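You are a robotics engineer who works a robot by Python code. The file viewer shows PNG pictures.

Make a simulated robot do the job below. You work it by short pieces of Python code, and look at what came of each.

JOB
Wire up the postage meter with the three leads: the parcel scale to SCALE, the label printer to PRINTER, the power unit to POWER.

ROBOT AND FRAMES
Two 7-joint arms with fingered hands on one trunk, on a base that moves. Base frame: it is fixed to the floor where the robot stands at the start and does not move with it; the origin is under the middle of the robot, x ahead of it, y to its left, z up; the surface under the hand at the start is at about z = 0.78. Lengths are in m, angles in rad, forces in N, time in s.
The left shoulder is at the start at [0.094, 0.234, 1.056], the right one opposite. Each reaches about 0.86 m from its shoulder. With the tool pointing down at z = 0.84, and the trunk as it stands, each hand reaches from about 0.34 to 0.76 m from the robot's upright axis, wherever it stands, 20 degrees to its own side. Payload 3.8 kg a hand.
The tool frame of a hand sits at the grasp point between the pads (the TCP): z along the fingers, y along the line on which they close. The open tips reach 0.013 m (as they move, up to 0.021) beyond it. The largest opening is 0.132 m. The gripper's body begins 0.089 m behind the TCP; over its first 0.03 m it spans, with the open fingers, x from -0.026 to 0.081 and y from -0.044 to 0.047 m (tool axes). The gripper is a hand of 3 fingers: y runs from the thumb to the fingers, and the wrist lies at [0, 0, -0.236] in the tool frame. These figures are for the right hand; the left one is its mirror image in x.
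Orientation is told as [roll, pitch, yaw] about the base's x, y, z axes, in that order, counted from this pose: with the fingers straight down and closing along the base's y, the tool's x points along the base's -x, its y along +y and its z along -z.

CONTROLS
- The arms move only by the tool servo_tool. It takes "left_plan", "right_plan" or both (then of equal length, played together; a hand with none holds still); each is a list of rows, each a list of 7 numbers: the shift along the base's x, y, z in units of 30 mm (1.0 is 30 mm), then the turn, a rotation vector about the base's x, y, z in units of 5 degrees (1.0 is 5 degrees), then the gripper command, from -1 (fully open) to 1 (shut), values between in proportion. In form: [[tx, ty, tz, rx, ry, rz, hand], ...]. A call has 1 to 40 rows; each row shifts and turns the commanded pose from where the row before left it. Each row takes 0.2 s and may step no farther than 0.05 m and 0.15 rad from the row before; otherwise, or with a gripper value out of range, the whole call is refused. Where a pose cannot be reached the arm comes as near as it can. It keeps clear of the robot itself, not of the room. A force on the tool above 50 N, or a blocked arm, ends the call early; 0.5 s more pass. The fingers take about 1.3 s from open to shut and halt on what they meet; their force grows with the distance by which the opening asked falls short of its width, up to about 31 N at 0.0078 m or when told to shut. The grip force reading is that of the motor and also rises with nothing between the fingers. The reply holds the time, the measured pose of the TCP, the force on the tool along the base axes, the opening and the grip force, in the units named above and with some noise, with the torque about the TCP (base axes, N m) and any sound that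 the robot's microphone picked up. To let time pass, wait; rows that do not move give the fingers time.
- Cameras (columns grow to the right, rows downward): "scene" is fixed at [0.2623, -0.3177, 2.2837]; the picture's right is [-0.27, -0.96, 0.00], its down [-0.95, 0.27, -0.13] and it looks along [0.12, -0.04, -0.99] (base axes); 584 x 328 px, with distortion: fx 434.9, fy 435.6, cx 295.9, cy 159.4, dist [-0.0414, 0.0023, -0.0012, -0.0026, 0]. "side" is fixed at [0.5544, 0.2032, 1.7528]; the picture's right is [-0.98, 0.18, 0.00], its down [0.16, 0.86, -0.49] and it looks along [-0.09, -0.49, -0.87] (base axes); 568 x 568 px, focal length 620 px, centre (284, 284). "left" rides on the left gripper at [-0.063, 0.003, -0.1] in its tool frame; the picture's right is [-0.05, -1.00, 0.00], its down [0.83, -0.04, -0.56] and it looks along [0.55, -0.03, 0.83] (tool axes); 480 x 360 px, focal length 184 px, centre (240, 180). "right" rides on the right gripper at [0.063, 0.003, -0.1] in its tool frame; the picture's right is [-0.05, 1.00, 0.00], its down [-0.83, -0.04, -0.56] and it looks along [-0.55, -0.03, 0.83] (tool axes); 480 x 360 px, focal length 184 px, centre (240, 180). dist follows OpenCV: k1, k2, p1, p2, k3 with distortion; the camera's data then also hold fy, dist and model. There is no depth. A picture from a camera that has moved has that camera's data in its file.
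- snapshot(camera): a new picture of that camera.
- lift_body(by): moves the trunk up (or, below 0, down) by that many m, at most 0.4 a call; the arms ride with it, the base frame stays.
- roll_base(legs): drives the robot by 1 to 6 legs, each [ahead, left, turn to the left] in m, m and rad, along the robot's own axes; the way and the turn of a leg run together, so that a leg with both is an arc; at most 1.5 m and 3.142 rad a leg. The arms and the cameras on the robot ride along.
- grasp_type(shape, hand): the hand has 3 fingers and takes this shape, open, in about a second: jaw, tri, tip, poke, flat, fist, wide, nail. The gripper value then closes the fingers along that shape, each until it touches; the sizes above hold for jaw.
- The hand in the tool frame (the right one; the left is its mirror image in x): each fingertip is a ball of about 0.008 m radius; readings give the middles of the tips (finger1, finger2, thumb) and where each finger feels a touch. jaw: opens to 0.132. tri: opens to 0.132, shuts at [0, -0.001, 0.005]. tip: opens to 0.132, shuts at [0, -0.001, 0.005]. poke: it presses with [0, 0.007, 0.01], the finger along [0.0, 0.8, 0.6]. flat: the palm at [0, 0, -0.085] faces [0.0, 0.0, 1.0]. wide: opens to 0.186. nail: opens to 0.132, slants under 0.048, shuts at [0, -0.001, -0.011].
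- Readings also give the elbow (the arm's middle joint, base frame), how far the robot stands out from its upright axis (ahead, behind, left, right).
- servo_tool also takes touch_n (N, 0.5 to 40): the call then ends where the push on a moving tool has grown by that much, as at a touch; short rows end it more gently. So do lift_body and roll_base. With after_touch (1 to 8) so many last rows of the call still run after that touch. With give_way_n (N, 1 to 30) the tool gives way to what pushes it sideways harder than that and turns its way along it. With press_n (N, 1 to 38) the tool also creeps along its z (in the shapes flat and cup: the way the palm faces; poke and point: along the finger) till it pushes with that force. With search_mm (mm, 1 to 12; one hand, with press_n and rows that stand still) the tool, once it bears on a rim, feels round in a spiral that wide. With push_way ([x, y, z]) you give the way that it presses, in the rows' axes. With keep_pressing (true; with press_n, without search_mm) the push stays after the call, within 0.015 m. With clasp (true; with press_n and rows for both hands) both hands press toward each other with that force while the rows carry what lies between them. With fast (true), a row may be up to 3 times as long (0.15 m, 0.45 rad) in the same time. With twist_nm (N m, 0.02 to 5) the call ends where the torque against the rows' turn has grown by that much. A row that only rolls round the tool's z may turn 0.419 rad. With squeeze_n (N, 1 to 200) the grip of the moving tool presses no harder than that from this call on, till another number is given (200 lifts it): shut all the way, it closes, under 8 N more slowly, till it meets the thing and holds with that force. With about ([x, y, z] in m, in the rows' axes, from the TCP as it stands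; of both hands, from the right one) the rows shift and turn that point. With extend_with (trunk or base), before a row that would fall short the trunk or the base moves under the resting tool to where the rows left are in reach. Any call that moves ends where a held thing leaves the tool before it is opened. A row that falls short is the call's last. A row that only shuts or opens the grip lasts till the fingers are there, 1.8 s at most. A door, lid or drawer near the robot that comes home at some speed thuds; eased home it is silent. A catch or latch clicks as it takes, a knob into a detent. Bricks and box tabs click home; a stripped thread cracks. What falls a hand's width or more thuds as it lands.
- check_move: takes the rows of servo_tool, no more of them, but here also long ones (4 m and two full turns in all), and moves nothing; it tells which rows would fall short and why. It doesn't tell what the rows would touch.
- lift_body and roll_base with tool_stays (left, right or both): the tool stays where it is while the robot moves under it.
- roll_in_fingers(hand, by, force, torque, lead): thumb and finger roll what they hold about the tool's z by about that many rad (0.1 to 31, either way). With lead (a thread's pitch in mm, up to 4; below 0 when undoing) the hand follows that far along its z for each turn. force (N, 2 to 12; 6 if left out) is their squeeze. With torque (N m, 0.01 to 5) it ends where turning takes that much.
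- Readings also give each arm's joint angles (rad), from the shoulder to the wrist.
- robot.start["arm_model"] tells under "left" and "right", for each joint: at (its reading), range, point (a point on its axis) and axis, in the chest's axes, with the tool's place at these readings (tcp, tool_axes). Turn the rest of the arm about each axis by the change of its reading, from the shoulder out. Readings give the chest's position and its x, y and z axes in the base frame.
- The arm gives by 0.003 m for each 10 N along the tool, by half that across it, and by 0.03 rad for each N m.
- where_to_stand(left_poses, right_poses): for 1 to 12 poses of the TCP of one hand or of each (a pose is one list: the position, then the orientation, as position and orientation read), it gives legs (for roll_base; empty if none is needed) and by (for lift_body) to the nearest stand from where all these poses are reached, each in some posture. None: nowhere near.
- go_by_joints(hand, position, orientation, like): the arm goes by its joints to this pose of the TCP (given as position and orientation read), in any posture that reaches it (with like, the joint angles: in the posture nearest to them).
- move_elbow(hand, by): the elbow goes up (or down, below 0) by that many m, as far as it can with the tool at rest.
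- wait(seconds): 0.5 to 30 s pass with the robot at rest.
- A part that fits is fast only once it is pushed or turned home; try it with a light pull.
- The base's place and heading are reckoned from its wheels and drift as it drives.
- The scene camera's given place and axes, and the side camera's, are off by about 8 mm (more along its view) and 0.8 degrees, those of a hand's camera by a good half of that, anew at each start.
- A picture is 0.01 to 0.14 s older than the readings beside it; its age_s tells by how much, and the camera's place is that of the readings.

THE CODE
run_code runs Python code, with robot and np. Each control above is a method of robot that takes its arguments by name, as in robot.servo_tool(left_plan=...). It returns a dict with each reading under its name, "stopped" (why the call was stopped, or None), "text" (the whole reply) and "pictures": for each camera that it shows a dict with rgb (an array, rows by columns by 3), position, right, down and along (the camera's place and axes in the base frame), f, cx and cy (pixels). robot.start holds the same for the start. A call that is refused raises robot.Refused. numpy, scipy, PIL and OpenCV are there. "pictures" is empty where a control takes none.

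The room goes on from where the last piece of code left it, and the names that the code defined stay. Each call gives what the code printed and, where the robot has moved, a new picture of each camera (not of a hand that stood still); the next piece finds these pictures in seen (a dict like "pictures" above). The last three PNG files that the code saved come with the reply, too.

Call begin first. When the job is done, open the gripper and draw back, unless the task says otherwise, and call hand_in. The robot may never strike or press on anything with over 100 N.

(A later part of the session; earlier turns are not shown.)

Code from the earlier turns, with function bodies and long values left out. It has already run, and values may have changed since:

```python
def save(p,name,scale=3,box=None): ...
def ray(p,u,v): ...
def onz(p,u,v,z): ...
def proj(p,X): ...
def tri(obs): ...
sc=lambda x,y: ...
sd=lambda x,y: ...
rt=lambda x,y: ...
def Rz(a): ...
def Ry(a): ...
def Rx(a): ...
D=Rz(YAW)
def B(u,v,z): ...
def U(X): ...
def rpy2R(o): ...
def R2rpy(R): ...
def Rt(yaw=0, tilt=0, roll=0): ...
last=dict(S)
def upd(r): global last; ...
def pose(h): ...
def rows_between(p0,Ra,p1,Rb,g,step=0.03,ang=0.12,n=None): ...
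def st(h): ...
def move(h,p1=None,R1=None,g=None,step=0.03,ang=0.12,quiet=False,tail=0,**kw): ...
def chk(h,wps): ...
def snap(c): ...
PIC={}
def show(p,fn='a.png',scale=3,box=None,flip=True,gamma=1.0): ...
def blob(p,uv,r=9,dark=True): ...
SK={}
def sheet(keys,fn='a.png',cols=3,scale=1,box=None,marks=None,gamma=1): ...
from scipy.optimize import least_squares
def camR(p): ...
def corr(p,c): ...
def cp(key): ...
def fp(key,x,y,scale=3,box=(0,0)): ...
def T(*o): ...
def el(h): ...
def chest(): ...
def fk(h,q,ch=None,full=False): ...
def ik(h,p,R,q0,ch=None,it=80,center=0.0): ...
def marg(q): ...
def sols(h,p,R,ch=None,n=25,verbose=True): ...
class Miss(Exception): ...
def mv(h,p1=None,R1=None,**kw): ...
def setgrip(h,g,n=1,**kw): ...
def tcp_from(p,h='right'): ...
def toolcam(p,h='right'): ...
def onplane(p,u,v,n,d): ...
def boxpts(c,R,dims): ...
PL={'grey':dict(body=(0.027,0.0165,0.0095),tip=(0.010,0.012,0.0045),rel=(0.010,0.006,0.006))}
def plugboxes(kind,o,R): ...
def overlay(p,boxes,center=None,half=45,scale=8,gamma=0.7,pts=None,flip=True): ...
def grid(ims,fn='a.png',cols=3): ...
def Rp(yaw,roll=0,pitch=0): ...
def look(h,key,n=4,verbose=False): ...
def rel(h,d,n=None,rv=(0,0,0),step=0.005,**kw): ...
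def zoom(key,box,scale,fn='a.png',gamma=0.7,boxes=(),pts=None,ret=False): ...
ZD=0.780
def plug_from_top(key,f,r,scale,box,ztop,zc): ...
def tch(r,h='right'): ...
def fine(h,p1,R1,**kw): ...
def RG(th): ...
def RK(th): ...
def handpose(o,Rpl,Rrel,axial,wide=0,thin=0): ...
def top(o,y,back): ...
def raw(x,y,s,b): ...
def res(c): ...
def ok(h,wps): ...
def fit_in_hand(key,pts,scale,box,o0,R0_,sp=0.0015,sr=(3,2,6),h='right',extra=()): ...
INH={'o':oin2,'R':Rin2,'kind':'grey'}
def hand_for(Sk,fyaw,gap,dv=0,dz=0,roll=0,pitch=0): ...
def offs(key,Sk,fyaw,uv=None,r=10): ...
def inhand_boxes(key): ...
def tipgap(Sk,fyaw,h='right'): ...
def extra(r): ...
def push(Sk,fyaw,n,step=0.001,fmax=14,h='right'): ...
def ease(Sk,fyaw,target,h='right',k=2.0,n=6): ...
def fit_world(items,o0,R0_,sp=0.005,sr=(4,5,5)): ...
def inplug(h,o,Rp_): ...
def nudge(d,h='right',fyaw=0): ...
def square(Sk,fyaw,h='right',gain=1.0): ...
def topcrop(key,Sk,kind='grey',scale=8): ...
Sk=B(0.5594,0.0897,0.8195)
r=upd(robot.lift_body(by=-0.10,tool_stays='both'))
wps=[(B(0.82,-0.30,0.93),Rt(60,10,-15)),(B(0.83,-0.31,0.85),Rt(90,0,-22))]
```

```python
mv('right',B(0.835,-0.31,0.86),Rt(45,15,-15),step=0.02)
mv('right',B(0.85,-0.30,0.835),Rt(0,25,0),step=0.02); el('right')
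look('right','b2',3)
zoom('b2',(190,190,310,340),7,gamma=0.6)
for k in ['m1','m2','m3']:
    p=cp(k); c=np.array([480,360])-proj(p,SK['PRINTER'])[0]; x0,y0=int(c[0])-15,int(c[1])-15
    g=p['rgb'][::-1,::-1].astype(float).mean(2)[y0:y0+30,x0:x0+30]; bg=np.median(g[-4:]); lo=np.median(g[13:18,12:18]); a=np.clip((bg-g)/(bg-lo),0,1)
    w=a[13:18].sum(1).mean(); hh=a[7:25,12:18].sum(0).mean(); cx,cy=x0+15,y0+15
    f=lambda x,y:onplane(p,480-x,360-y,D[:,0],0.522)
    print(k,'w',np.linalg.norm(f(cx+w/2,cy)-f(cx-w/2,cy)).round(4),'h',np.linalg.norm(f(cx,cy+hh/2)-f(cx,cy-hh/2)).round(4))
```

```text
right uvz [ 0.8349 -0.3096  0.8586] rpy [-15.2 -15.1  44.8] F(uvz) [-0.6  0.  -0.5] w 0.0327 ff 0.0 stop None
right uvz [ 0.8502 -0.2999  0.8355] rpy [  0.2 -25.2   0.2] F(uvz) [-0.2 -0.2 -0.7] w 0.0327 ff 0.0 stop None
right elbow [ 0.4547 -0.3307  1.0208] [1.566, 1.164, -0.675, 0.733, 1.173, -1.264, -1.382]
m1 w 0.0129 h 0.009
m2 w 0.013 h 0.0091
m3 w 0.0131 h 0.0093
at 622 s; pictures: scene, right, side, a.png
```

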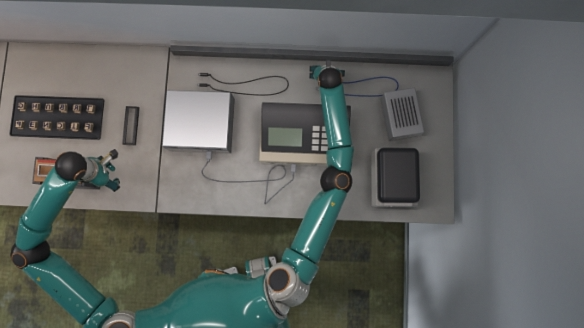

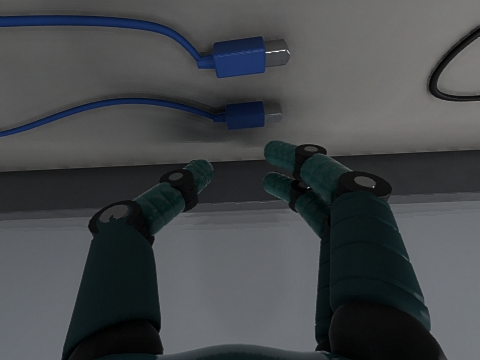

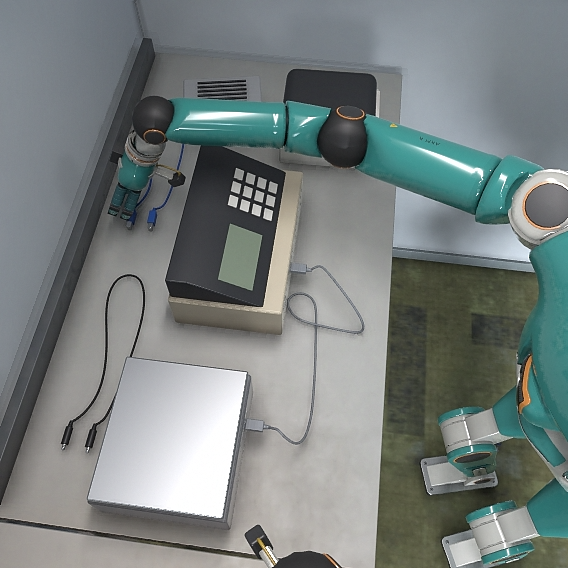

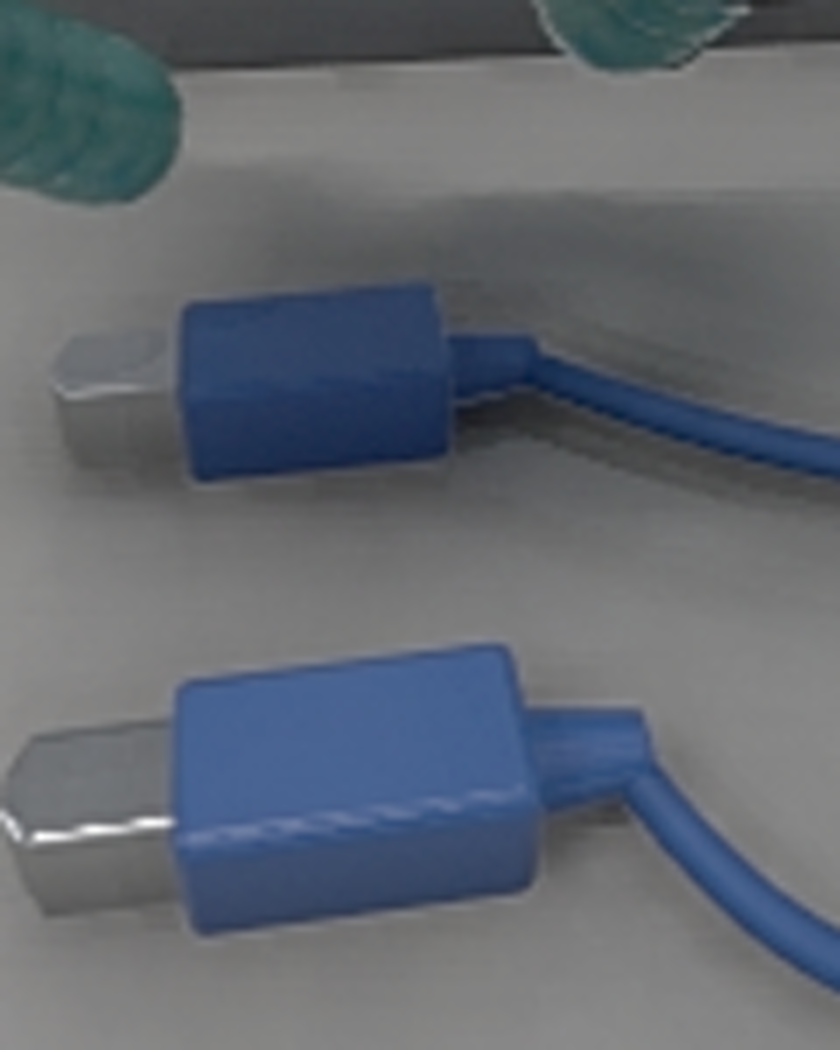

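```python
# params: far plug u,v,yaw ; near plug u,v,yaw ; L,Wd,H,tipL,tipW,tipH ; camera shifts
def bp(x,i,a,s,t):  # a axial, s side (+ = toward robot), t height above the desk
    u,v,y=x[3*i:3*i+3]; return B(u,v,ZD)+Rp(y)@np.array([a,s,t])
def res(x):
    Lb,Wd,H,tl,tw,th=x[6:12]; r=[]
    S1=[(0,0,Wd/2,H,329,310),(0,0,-Wd/2,H,401,314),(0,-Lb,Wd/2,H,340,467),(0,-Lb,-Wd/2,H,414,467),(0,0,Wd/2,0,308,350),(0,-Lb,Wd/2,0,316,497),(0,tl-0.002,tw/2,H/2+th/2,339,260),(0,tl-0.002,-tw/2,H/2+th/2,382,262)]
    for i,a,s,t,px,py in S1: r+=list(proj(cp('b1'),bp(x,i,a,s,t)+x[12:15])[0]-raw(px,py,6,(170,140)))
    S2=[(0,0,-Wd/2,H,182,301),(0,-Lb,-Wd/2,H,437,281),(0,0,Wd/2,H,180,394),(0,-Lb,Wd/2,H,450,370),(0,0,Wd/2,0,194,483),(0,-Lb,Wd/2,0,449,459),(0,tl-0.002,tw/2,H/2+th/2,64,392),(0,tl-0.002,-tw/2,H/2+th/2,75,335),(0,tl-0.002,tw/2,H/2-th/2,80,465),
        (1,0,-Wd/2,H,177,682),(1,-Lb,-Wd/2,H,511,642),(1,0,Wd/2,H,175,845),(1,-Lb,Wd/2,H,540,797),(1,0,Wd/2,0,197,939),(1,-Lb,Wd/2,0,532,891),(1,tl-0.002,tw/2,H/2+th/2,20,839),(1,tl-0.002,-tw/2,H/2+th/2,35,736),(1,tl-0.002,tw/2,H/2-th/2,47,914)]
    for i,a,s,t,px,py in S2: r+=list(proj(cp('b2'),bp(x,i,a,s,t)+x[15:18])[0]-raw(px,py,7,(190,190)))
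    return np.r_[np.array(r)/0.5,x[12:18]/0.001]
x0=np.r_[0.85,-0.29,90,0.81,-0.29,90,0.027,0.013,0.017,0.013,0.008,0.012,np.zeros(6)]
s=least_squares(res,x0,x_scale=np.r_[1e-3,1e-3,1,1e-3,1e-3,1,np.ones(12)*1e-3]); print(s.x,np.std(s.fun)); BL=s.x
```

```text
[ 0.8422 -0.2805 92.6854  0.8023 -0.2832 93.8221  0.0269  0.0118  0.0143  0.0134  0.0073  0.0116  0.0003 -0.0009 -0.0009 -0.0003  0.0009  0.0006] 0.5927891182576908
at 622 s; pictures: none, as the robot has not moved
```

```python
PL['blue']=dict(body=(0.0272,0.0155,0.0123),tip=(0.0135,0.012,0.008),rel=(0.010,0.006,0.006))
oB2=B(BL[3],BL[4],0.7878); yB2=BL[5]; oB1=B(BL[0],BL[1],0.7878); yB1=BL[2]
Rg=Rt(yB2-180,0,7); print(U(Rg[:,2]))
pg=oB2-Rp(yB2)[:,0]*0.0137+B(0,0,0.003)-Rg[:,2]*0.005
wps=[(B(0.82,-0.30,0.90),Rt(-20,20,5)),(B(0.80,-0.297,0.87),Rt(-60,5,12)),(pg+B(0,0,0.035),Rg),(pg,Rg)]
print(ok('right',wps))
for w in wps[:3]: mv('right',*w,step=0.02,ang=0.1); el('right')
look('right','b3',1); zoom('b3',(170,140,310,270),6,gamma=0.6,boxes=plugboxes('blue',oB2,Rp(yB2,90))+plugboxes('blue',oB1,Rp(yB1,90)))
```

```text
[ 0.1216  0.0081 -0.9925]
every row is in reach
right uvz [ 0.8205 -0.3     0.9   ] rpy [  4.8 -19.8 -20.1] F(uvz) [-0.9 -1.7 -0.3] w 0.0327 ff 0.0 stop None
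right elbow [ 0.4521 -0.3334  1.0487] [1.653, 1.225, -0.656, 0.84, 1.136, -1.508, -0.991]
right uvz [ 0.7999 -0.2969  0.8695] rpy [ 12.2  -5.  -60.4] F(uvz) [0.3 0.6 0.2] w 0.0327 ff 0.0 stop None
right elbow [ 0.4532 -0.3307  1.0382] [1.628, 1.194, -0.62, 0.759, 1.192, -1.578, -0.342]
right uvz [ 0.8025 -0.2956  0.831 ] rpy [  6.9  -0.1 -86.1] F(uvz) [ 0.1  0.  -0.4] w 0.0327 ff 0.0 stop None
right elbow [ 0.4781 -0.2644  1.0507] [1.785, 1.007, -0.667, 0.312, 1.08, -1.548, -0.091]
at 627 s; pictures: scene, right, side, a.png
```

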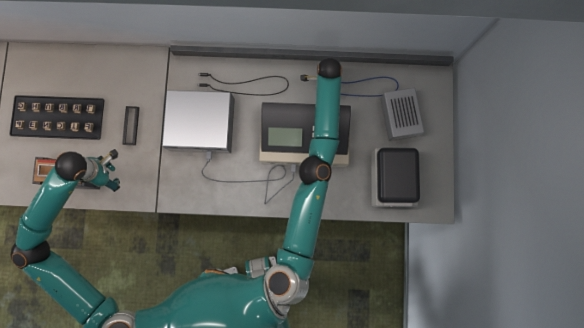

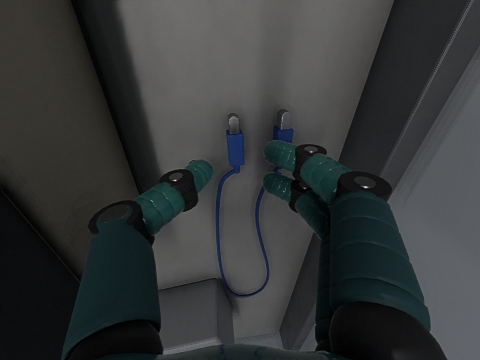

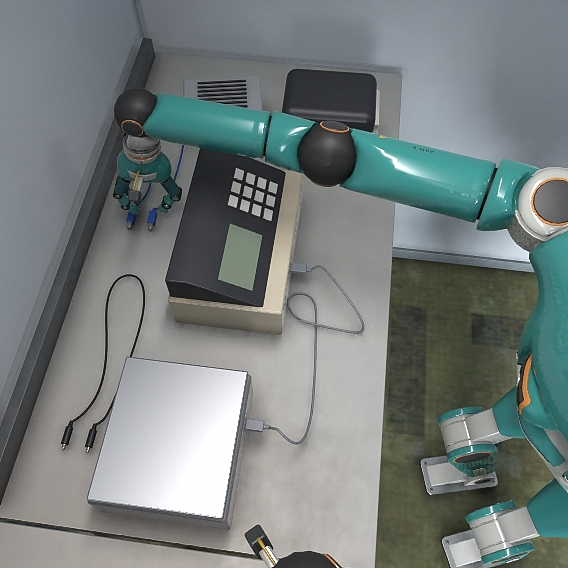

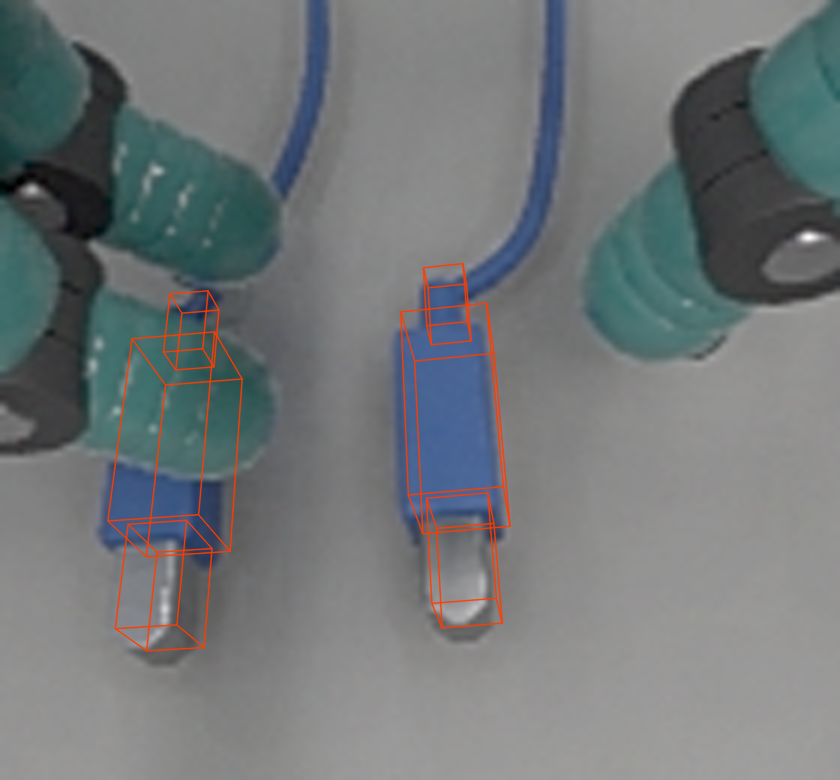

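```python
import inspect
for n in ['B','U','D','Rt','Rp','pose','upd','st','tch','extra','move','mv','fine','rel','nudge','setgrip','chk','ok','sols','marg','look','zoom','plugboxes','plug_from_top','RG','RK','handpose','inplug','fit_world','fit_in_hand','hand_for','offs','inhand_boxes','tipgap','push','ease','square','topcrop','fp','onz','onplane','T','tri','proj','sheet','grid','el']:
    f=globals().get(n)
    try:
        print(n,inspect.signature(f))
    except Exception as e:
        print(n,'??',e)
print(PL); print(SK); print(U(pg), oB1,oB2,yB1,yB2)
print(INH)
st()
```

```text
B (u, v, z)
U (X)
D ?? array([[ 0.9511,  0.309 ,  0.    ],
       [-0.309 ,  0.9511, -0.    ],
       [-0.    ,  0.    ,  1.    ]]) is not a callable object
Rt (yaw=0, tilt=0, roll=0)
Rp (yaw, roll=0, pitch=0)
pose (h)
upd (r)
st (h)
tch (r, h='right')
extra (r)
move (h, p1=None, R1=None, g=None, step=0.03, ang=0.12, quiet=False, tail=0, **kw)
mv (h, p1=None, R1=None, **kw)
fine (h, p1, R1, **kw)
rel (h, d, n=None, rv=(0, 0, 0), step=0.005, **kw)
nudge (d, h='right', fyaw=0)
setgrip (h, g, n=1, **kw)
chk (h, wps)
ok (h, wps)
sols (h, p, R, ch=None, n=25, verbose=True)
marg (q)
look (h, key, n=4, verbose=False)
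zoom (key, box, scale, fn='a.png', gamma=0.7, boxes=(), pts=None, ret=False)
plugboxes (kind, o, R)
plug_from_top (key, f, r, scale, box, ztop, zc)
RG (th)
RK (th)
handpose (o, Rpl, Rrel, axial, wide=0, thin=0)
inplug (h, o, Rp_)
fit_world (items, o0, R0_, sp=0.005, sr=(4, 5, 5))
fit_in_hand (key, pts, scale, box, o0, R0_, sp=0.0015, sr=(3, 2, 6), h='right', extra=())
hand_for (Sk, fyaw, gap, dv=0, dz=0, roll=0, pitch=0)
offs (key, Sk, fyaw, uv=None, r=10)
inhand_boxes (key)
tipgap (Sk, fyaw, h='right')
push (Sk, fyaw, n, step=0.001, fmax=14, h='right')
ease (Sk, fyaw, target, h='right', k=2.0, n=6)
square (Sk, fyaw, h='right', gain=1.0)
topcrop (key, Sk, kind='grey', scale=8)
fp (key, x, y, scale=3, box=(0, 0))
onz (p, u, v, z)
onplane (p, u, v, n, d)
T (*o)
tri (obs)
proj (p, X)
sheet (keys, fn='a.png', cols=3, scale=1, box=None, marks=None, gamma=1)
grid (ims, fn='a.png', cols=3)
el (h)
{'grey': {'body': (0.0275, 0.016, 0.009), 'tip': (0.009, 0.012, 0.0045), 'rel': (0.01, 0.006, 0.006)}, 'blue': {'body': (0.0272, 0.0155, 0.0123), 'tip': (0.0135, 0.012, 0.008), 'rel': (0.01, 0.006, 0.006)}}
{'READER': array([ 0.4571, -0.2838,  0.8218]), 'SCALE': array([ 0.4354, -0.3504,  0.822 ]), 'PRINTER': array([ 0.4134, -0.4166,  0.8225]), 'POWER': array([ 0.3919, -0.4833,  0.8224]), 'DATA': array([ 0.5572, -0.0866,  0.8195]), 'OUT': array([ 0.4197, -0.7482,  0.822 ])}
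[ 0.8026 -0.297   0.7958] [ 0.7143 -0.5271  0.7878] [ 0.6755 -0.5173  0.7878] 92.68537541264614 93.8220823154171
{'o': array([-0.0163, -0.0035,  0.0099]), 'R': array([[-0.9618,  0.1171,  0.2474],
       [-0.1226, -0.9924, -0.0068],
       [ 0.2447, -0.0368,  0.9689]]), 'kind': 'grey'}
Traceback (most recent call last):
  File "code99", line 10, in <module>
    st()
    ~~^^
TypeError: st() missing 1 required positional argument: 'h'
at 627 s; pictures: none, as the robot has not moved
```

```python
st('right'); st('left')
look('right','b4')
bx=plugboxes('blue',oB2,Rp(yB2,90))+plugboxes('blue',oB1,Rp(yB1,90))
zoom('b4',(120,60,360,300),4,'a.png',boxes=bx)
```

```text
right uvz [ 0.8012 -0.2952  0.8309] rpy [  6.9   0.  -86. ] F(uvz) [-0.4 -0.  -0.5] w 0.0327 ff 0.0 stop None
left uvz [0.4488 0.338  0.9982] rpy [ -0.5  -0.2 -49.6] F(uvz) [ 0.2  0.5 -0.3] w 0.0198 ff 0.1 stop None
at 630 s; pictures: scene, side, a.png
```

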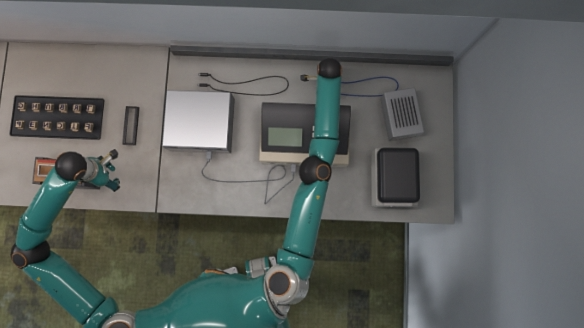

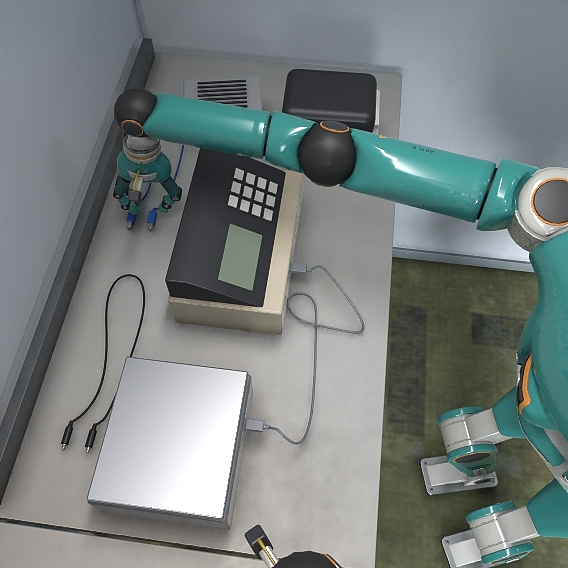

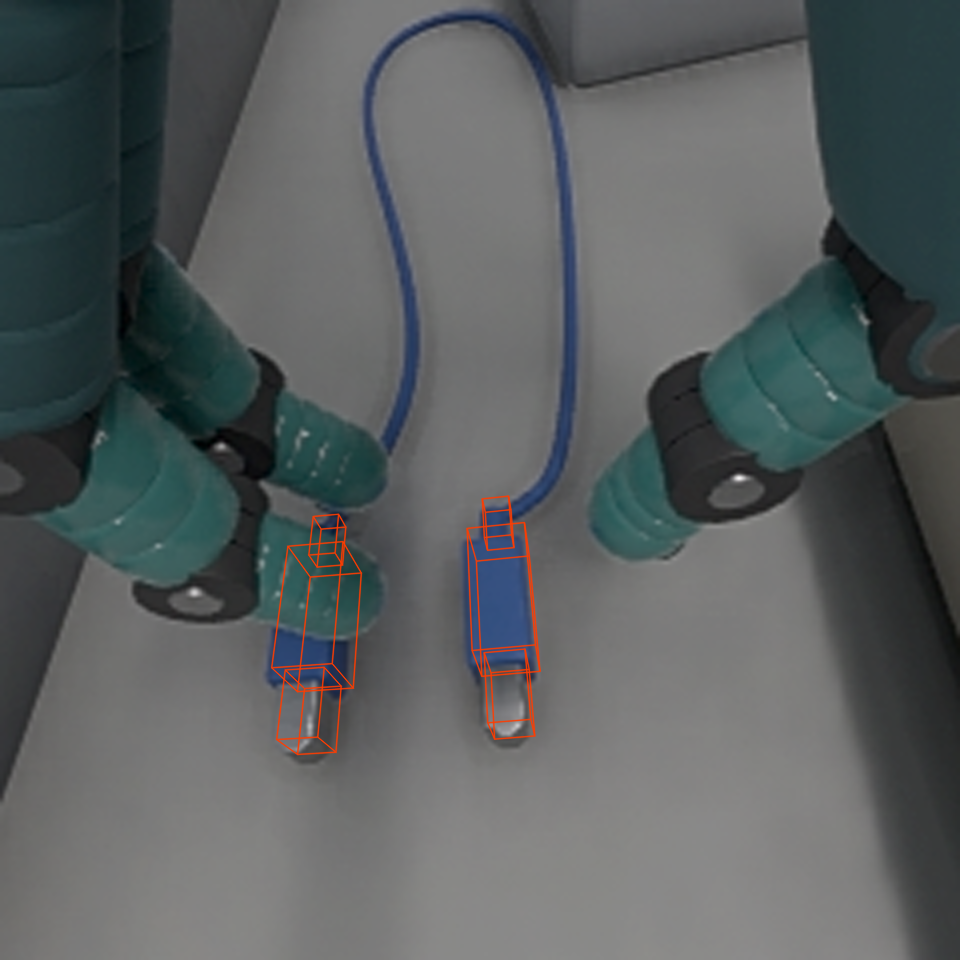

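```python
zoom('b4',(175,175,275,260),10,'a.png',gamma=0.6)
print(list(PIC.keys()))
```

```text
['m0', 'm1', 'm2', 'm3', 'm4', 'm5', 'm6', 'm7', 'm8', 'm9', 's0', 's1', 's2', 's3', 'p0', 'p1', 'w0', 'w1', 'w2', 'sh_jaw', 'shs_jaw', 'sh_tri', 'shs_tri', 'sh_tip', 'shs_tip', 'sh_nail', 'shs_nail', 'g0', 't0', 't1', 't2', 't3', 't4', 't5', 't6', 't7', 't8', 't9', 't10', 'u0', 'u1', 'u2', 'u3', 'v0', 'v1', 'v2', 'l0', 'l1', 'l2', 'h0', 'hl0', 'h1', 'hl1', 'h2', 'hl2', 'h3', 'hl3', 'hl4', 'h4', 'i0', 'i1', 'i2', 'i3', 'i4', 'i5', 'i6', 'l3', 'j0', 'k0', 'kl0', 'k1', 'k2', 'k3', 'k4', 'k5', 'k6', 'k7', 'k8', 'j1', 'j2', 'j3', 'j4', 'j50', 'k9', 'k10', 'k11', 'l4', 'j5', 'j6', 'j7', 'j8', 'j9', 'ja0', 'ja1', 'ja2', 'jb0', 'jb1', 'jb2', 'jc0', 'jc1', 'jc2', 'top1', 'r0', 'r1', 'r2', 'r3', 'top2', 'top3', 'r30', 'r31', 'r32', 'r4', 'top4', 'b0', 'b1', 'b2', 'b3', 'b4']
at 630 s; pictures: a.png
```

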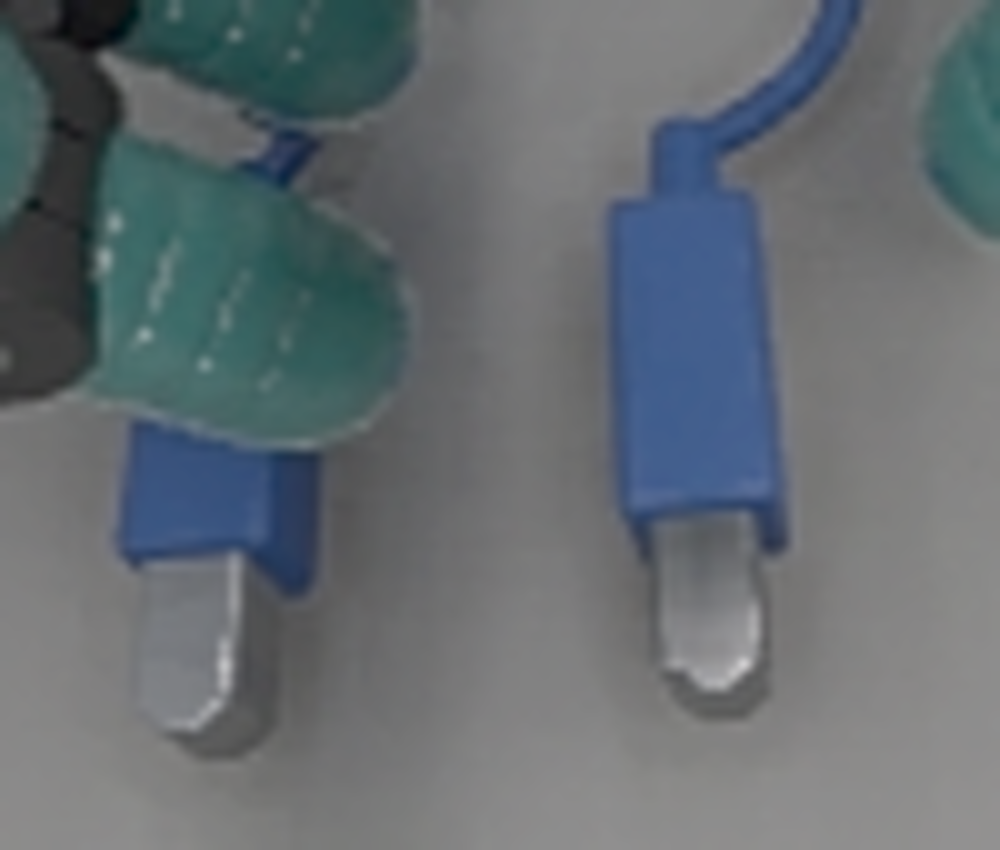

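```python
oB2,yB2=plug_from_top('b4',(700,508),(683,197),10,(175,175),ZD+0.0155,ZD+0.0078)
Rg=Rt(yB2-180,0,7)
pg=oB2+Rp(yB2)@np.array([-0.0136,0,0]); pg[2]=0.7958
pg=pg-Rg[:,2]*0.005*np.array([1,1,0])
print(U(pg))
p,R=pose('right')
mv('right',pg+[0,0,0.016],Rg,step=0.006)
look('right','b5',2)
bx=plugboxes('blue',oB2,Rp(yB2,90))
zoom('b5',(160,120,320,290),6,'a.png',boxes=bx)
print(inplug('right',oB2,Rp(yB2)))
```

```text
front [ 0.803  -0.2802  0.7955] rear [ 0.8046 -0.3072  0.7955] len 0.0271 yaw 93.4
[ 0.8032 -0.2938  0.7958]
right uvz [ 0.8038 -0.2947  0.8118] rpy [  7.   -0.1 -86.5] F(uvz) [0.  0.2 0.1] w 0.0327 ff 0.0 stop None
[array([ -2.1, -24.5,  22.4]), array([-25.6, -24.7,  21.8]), array([-14.5,  25.4,  16.1])]
at 632 s; pictures: scene, right, side, a.png
```

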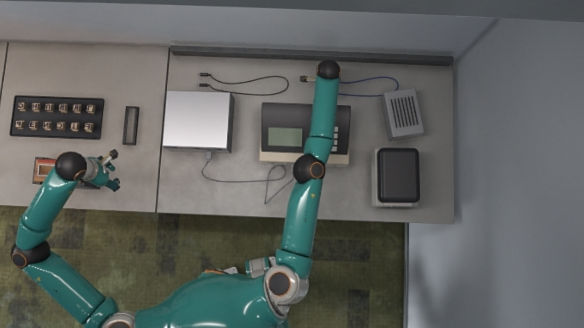

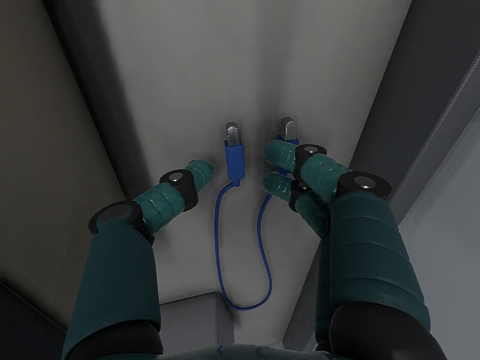

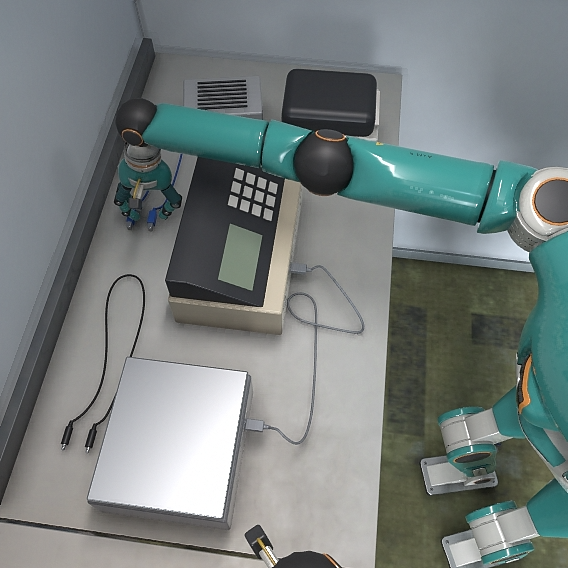

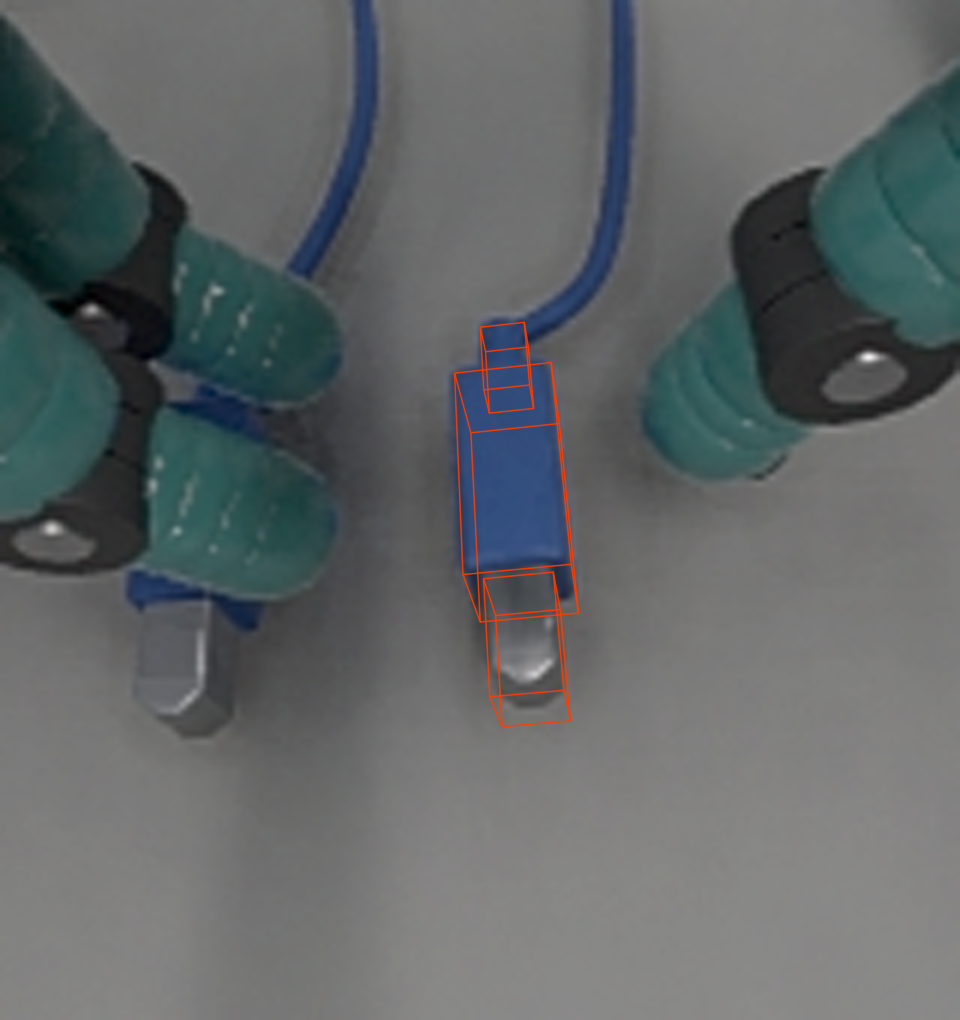

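```python
setgrip('right',0.7,2)
pg=pg+D@np.array([0,-0.0005,0])
r=move('right',pg,Rg,step=0.004,touch_n=3); tch(r)
print(inplug('right',oB2,Rp(yB2)))
r=setgrip('right',1.0,3,squeeze_n=8); st('right'); tch(r)
r=setgrip('right',1.0,3,squeeze_n=13); st('right'); tch(r)
look('right','b6',2)
zoom('b6',(160,120,320,290),6,'a.png',boxes=bx)
print(inplug('right',oB2,Rp(yB2)))
```

```text
right uvz [ 0.8026 -0.295   0.7972] rpy [  6.9  -0.1 -86.5] F(uvz) [ 0.6 -1.   2.7] w 0.0191 ff 0.1 stop None
tips [[0.0115, 0.0184, 0.0047], [-0.0128, 0.0174, 0.0047], [0.0005, -0.018, 0.0042]] touch [None, None, [0.0007, -0.0212, 0.0147]] w 0.0191 ff 0.1
[array([ -3.2, -17.6,   6.9]), array([-27.5, -16.6,   6.8]), array([-14.3,  18.6,   3.1])]
right uvz [ 0.8035 -0.2954  0.7953] rpy [  6.9   0.1 -86.5] F(uvz) [ 0.  -0.4 -0.6] w 0.0094 ff 7.9 stop None
tips [[0.0125, 0.013, 0.0052], [-0.0119, 0.0128, 0.0053], [0.0002, -0.0127, 0.0036]] touch [[0.0104, 0.007, 0.0046], [-0.0116, 0.0067, 0.0033], [0.0001, -0.0054, 0.004]] w 0.0094 ff 7.9
right uvz [ 0.8035 -0.2953  0.7953] rpy [  6.9   0.1 -86.5] F(uvz) [ 0.2 -1.3 -0.3] w 0.0089 ff 13.1 stop None
tips [[0.0117, 0.0118, 0.0048], [-0.0121, 0.0126, 0.0048], [0.0002, -0.0127, 0.0036]] touch [[0.0115, 0.0073, 0.0051], [-0.0122, 0.0066, 0.0037], [-0.0005, -0.0063, 0.0044]] w 0.0089 ff 13.1
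[array([ -2.8, -11.7,   4.8]), array([-26.6, -12.5,   4.9]), array([-14.3,  12.8,   3. ])]
at 638 s; pictures: scene, right, side, a.png
```

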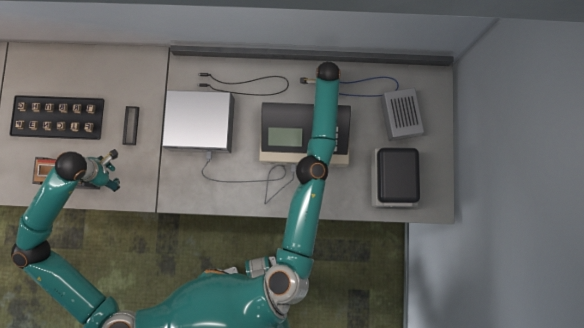

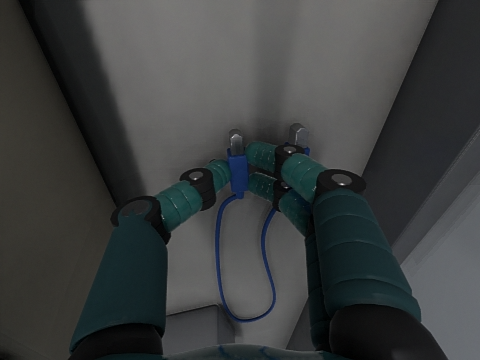

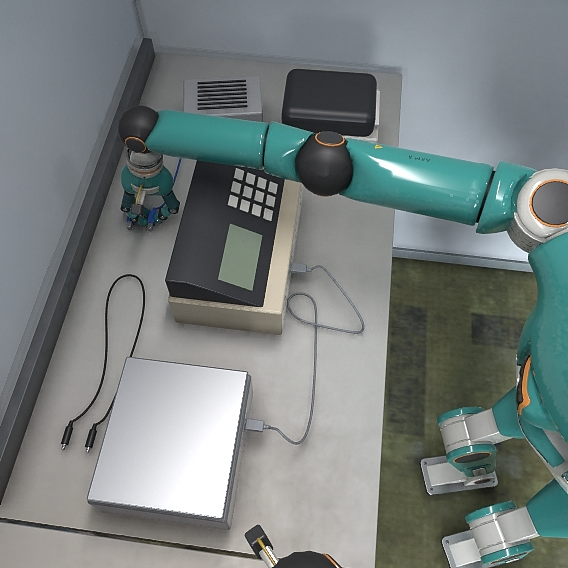

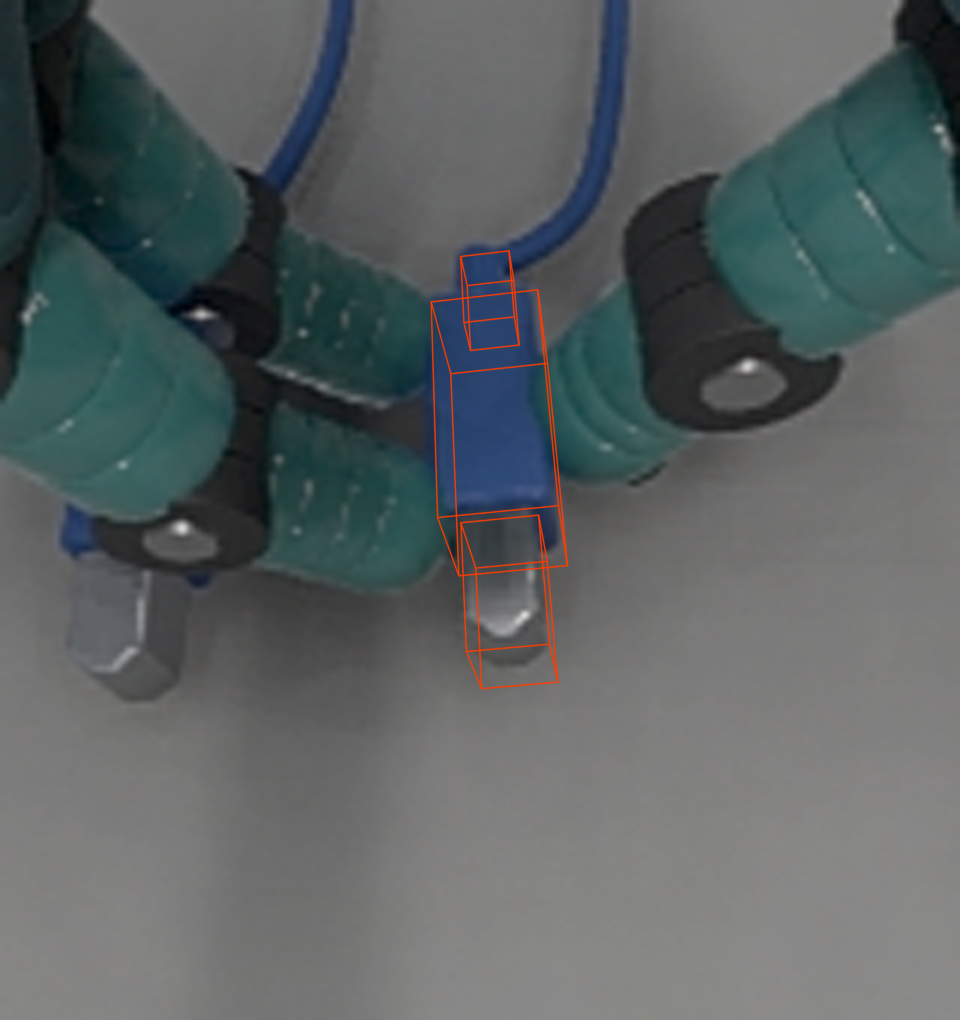

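```python
t,R=pose('right')
oB2,yB2=plug_from_top('b6',(495,497),(480,292),6,(160,120),ZD+0.0155,ZD+0.0078)
INH={'o':R.T@(oB2-t),'R':R.T@Rp(yB2,90),'kind':'blue'}; print(INH)
rel('right',[0,0,0.03],step=0.006); st('right'); tch(last)
wps=[(B(0.77,-0.33,0.93),Rg),(B(0.70,-0.42,0.96),Rg),(B(0.55,-0.42,0.97),Rg),(B(0.46,-0.37,0.97),Rg),(B(0.45,-0.35,0.80),Rg)]
for i in range(1,6): print(ok('right',wps[:i]))
el('right')
```

```text
front [ 0.8033 -0.2819  0.7955] rear [ 0.8051 -0.308   0.7955] len 0.0262 yaw 94.0
{'o': array([ 0.0128, -0.0002,  0.0082]), 'R': array([[ 1.    ,  0.0002,  0.0096],
       [-0.0096,  0.12  ,  0.9927],
       [-0.0009, -0.9928,  0.12  ]]), 'kind': 'blue'}
right uvz [ 0.8029 -0.2954  0.8254] rpy [  6.9  -0.1 -86.5] F(uvz) [-0.6  0.1  0.1] w 0.0089 ff 13.0 stop None
tips [[0.0117, 0.0118, 0.0048], [-0.0121, 0.0126, 0.0048], [0.0002, -0.0127, 0.0036]] touch [[0.011, 0.0066, 0.0048], [-0.0122, 0.0068, 0.0042], [-0.0002, -0.0054, 0.0035]] w 0.0089 ff 13.0
every row is in reach
every row is in reach
every row is in reach
every row is in reach
every row is in reach
right elbow [ 0.4782 -0.2636  1.0495] [1.796, 1.007, -0.749, 0.297, 1.154, -1.527, -0.084]
at 639 s; pictures: scene, right, side
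```

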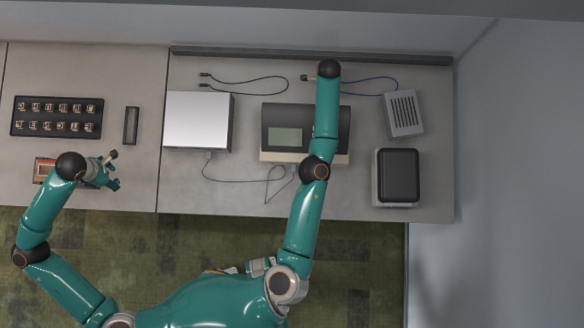

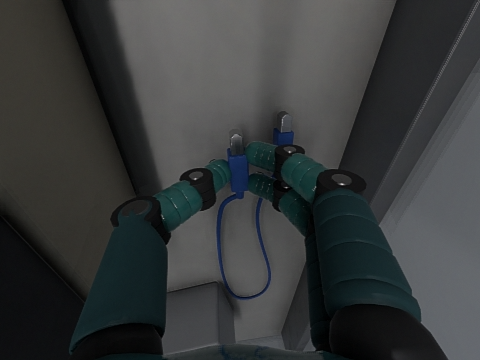

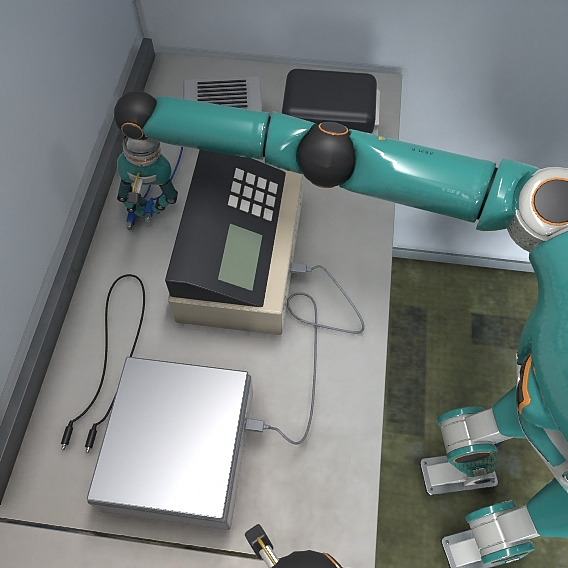

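```python
mv('right',B(0.79,-0.30,0.88),Rg,step=0.012)
mv('right',B(0.77,-0.33,0.94),Rg,step=0.015)
mv('right',B(0.70,-0.41,0.965),Rg,step=0.015)
mv('right',B(0.60,-0.41,0.97),Rg,step=0.015); tch(last); el('right')
```

```text
right uvz [ 0.7915 -0.3003  0.8795] rpy [  6.9   0.1 -86.5] F(uvz) [0.4 0.5 0. ] w 0.0088 ff 12.5 stop None
right uvz [ 0.7702 -0.331   0.9408] rpy [  6.9   0.  -86.9] F(uvz) [ 0.4 -0.2 -0.1] w 0.0088 ff 13.0 stop None
right uvz [ 0.6988 -0.4078  0.9649] rpy [  7.3   0.2 -86.6] F(uvz) [-0.8 -0.2 -0.3] w 0.009 ff 12.7 stop None
right uvz [ 0.6004 -0.4101  0.9705] rpy [  6.9   0.  -86.6] F(uvz) [ 0.8 -0.1 -0.9] w 0.0093 ff 12.7 stop None
tips [[0.0117, 0.0118, 0.0048], [-0.0121, 0.0126, 0.0048], [0.0002, -0.0127, 0.0036]] touch [[0.0107, 0.0058, 0.0046], [-0.0118, 0.007, 0.0051], [0.0001, -0.0063, 0.0039]] w 0.0093 ff 12.7
right elbow [ 0.2809 -0.4698  1.1732] [1.14, 2.073, -0.623, 1.496, 1.967, -1.517, 0.222]
at 646 s; pictures: scene, right, side
```

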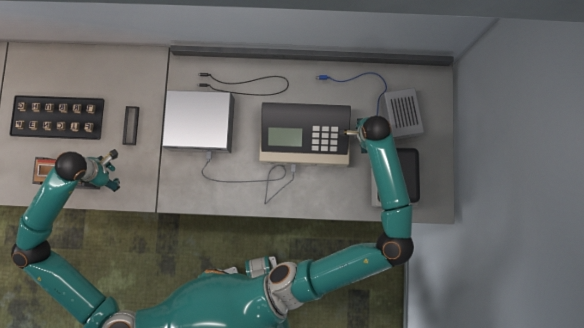

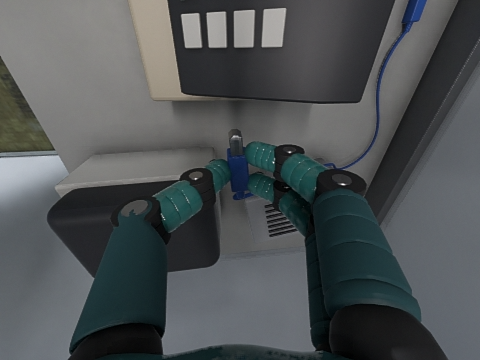

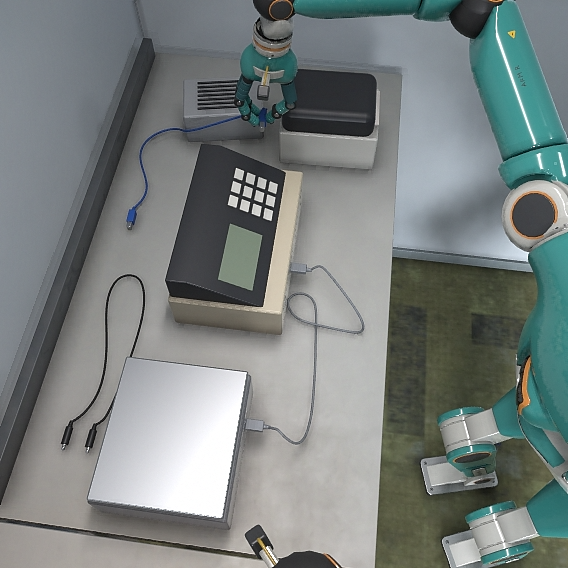

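```python
R1=Rt(-86,0,7)
print(ok('right',[(B(0.52,-0.40,0.97),R1),(B(0.44,-0.36,0.96),R1),(B(0.43,-0.35,0.80),R1)]))
mv('right',B(0.52,-0.40,0.97),R1,step=0.015); el('right')
mv('right',B(0.44,-0.36,0.96),R1,step=0.015); el('right')
mv('right',B(0.43,-0.35,0.88),R1,step=0.015); el('right'); tch(last)
```

```text
every row is in reach
right uvz [ 0.5196 -0.4009  0.9694] rpy [  6.9  -0.1 -86.2] F(uvz) [ 0.2  0.4 -0.1] w 0.0093 ff 12.7 stop None
right elbow [ 0.2031 -0.457   1.232 ] [1.232, 2.395, -0.887, 1.836, 2.161, -1.302, 0.206]
right uvz [ 0.4389 -0.3603  0.9611] rpy [  7.1  -0.2 -85.7] F(uvz) [-0.1 -0.4  0.5] w 0.0093 ff 13.1 stop None
right elbow [ 0.1366 -0.4822  1.2003] [1.663, 2.505, -1.094, 2.203, 2.051, -1.391, 0.429]
right uvz [ 0.4321 -0.348   0.8788] rpy [  7.    0.3 -86.1] F(uvz) [-0.8 -0.2  0. ] w 0.0093 ff 12.8 stop None
  OFF by 0.0031 0.006
right elbow [ 0.1478 -0.4823  1.1974] [1.611, 2.48, -1.302, 2.346, 1.885, -1.134, 0.525]
tips [[0.0117, 0.0118, 0.0048], [-0.0121, 0.0126, 0.0048], [0.0002, -0.0127, 0.0036]] touch [[0.0106, 0.0062, 0.0037], [-0.0118, 0.0079, 0.0053], [-0.0006, -0.0063, 0.004]] w 0.0093 ff 12.8
at 651 s; pictures: scene, right, side
```

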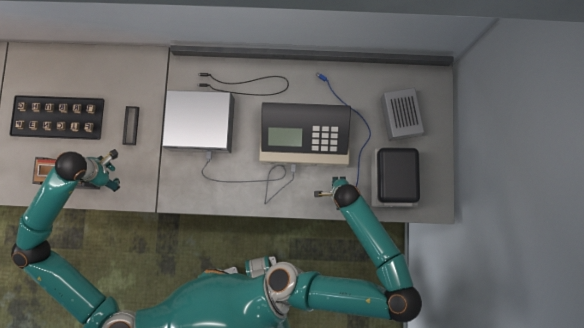

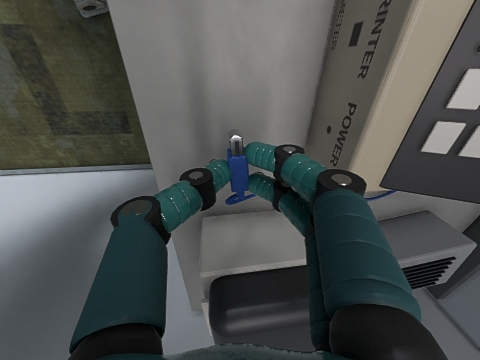

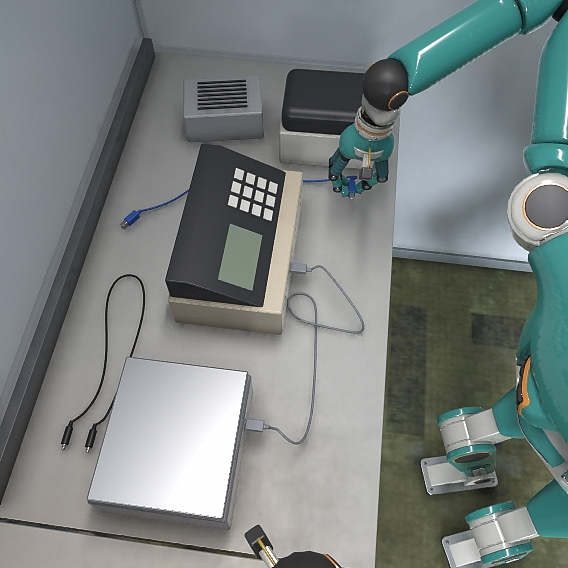

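```python
def sidepos(x,y,z=0.788,cam='side'):
    return U(onz(seen[cam],x,y,z))
print(sidepos(131,219),sidepos(321,77,cam='scene'))
R2=Rt(-86,0,7)
mv('right',B(0.42,-0.33,0.84),R2,step=0.008)
mv('right',B(0.41,-0.28,0.83),R2,step=0.008); el('right'); tch(last)
```

```text
[ 0.8445 -0.2813  0.788 ] [ 0.8406 -0.2923  0.788 ]
right uvz [ 0.4207 -0.3313  0.8417] rpy [  6.9  -0.1 -86.2] F(uvz) [ 0.3 -0.2  0.8] w 0.0093 ff 12.7 stop None
right uvz [ 0.4121 -0.2875  0.83  ] rpy [  7.3   0.2 -85.8] F(uvz) [-0.3 -0.6  0.5] w 0.0093 ff 12.8 stop None
  OFF by 0.0078 0.007
right elbow [ 0.2158 -0.4036  1.2842] [0.78, 2.552, -0.796, 2.512, 1.888, -0.588, 0.768]
tips [[0.0117, 0.0118, 0.0048], [-0.0121, 0.0126, 0.0048], [0.0002, -0.0127, 0.0036]] touch [[0.0113, 0.0053, 0.0051], [-0.0121, 0.0069, 0.0048], [0.0003, -0.0061, 0.0045]] w 0.0093 ff 12.8
at 654 s; pictures: scene, right, side
```

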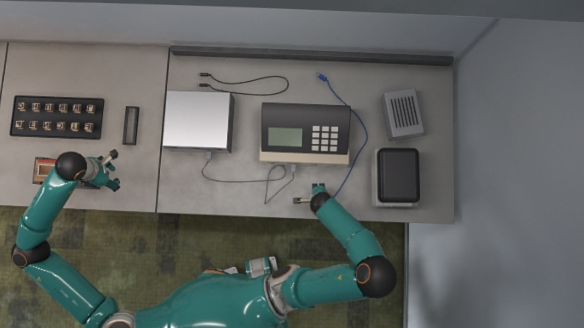

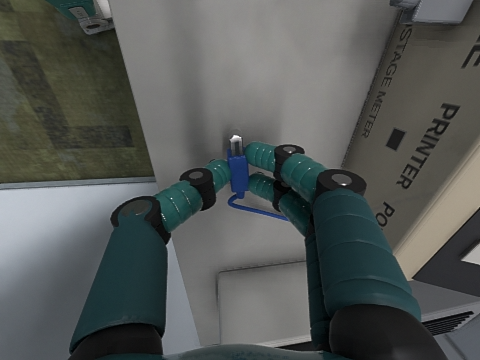

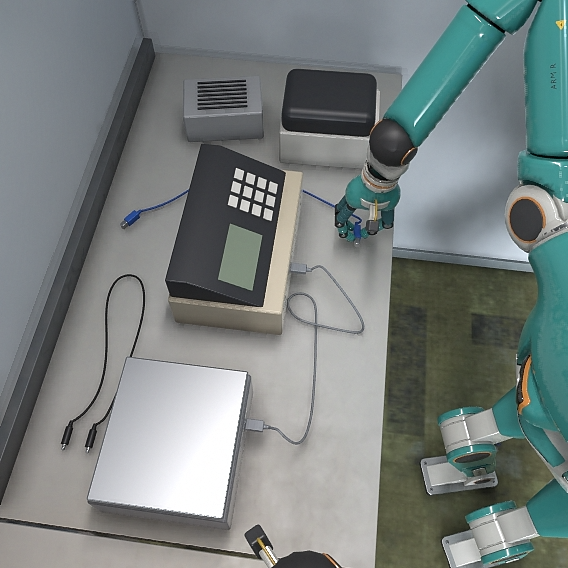

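```python
mv('right',B(0.43,-0.29,0.865),R2,step=0.008)
r=upd(robot.lift_body(by=0.10,tool_stays='both')); st('right'); el('right'); print(r['stopped'])
print(ok('right',[(B(0.43,-0.20,0.865),R2)]),ok('right',[(B(0.43,-0.15,0.865),R2)]))
mv('right',B(0.43,-0.21,0.865),R2,step=0.008); el('right'); tch(last)
```

```text
right uvz [ 0.4305 -0.2904  0.864 ] rpy [  6.8  -0.3 -86.3] F(uvz) [ 0.3 -0.9 -0.2] w 0.0093 ff 12.9 stop None
right uvz [ 0.4302 -0.2908  0.8636] rpy [  6.6  -0.3 -86.3] F(uvz) [ 0.9 -0.   0.4] w 0.0093 ff 12.8 stop None
right elbow [ 0.2479 -0.494   1.2576] [0.609, 1.962, -0.763, 2.32, 1.461, -0.956, 1.03]
None
every row is in reach every row is in reach
right uvz [ 0.4297 -0.2104  0.8652] rpy [  7.1   0.1 -85.9] F(uvz) [ 0.1 -0.7 -1. ] w 0.0093 ff 12.7 stop None
right elbow [ 0.2977 -0.4816  1.1699] [0.759, 1.635, -0.698, 2.368, 1.335, -1.307, 1.26]
tips [[0.0117, 0.0118, 0.0048], [-0.0121, 0.0126, 0.0048], [0.0002, -0.0127, 0.0036]] touch [[0.0106, 0.0062, 0.0046], [-0.0123, 0.0069, 0.005], [-0.0008, -0.0063, 0.0047]] w 0.0093 ff 12.7
at 661 s; pictures: scene, right, side
```

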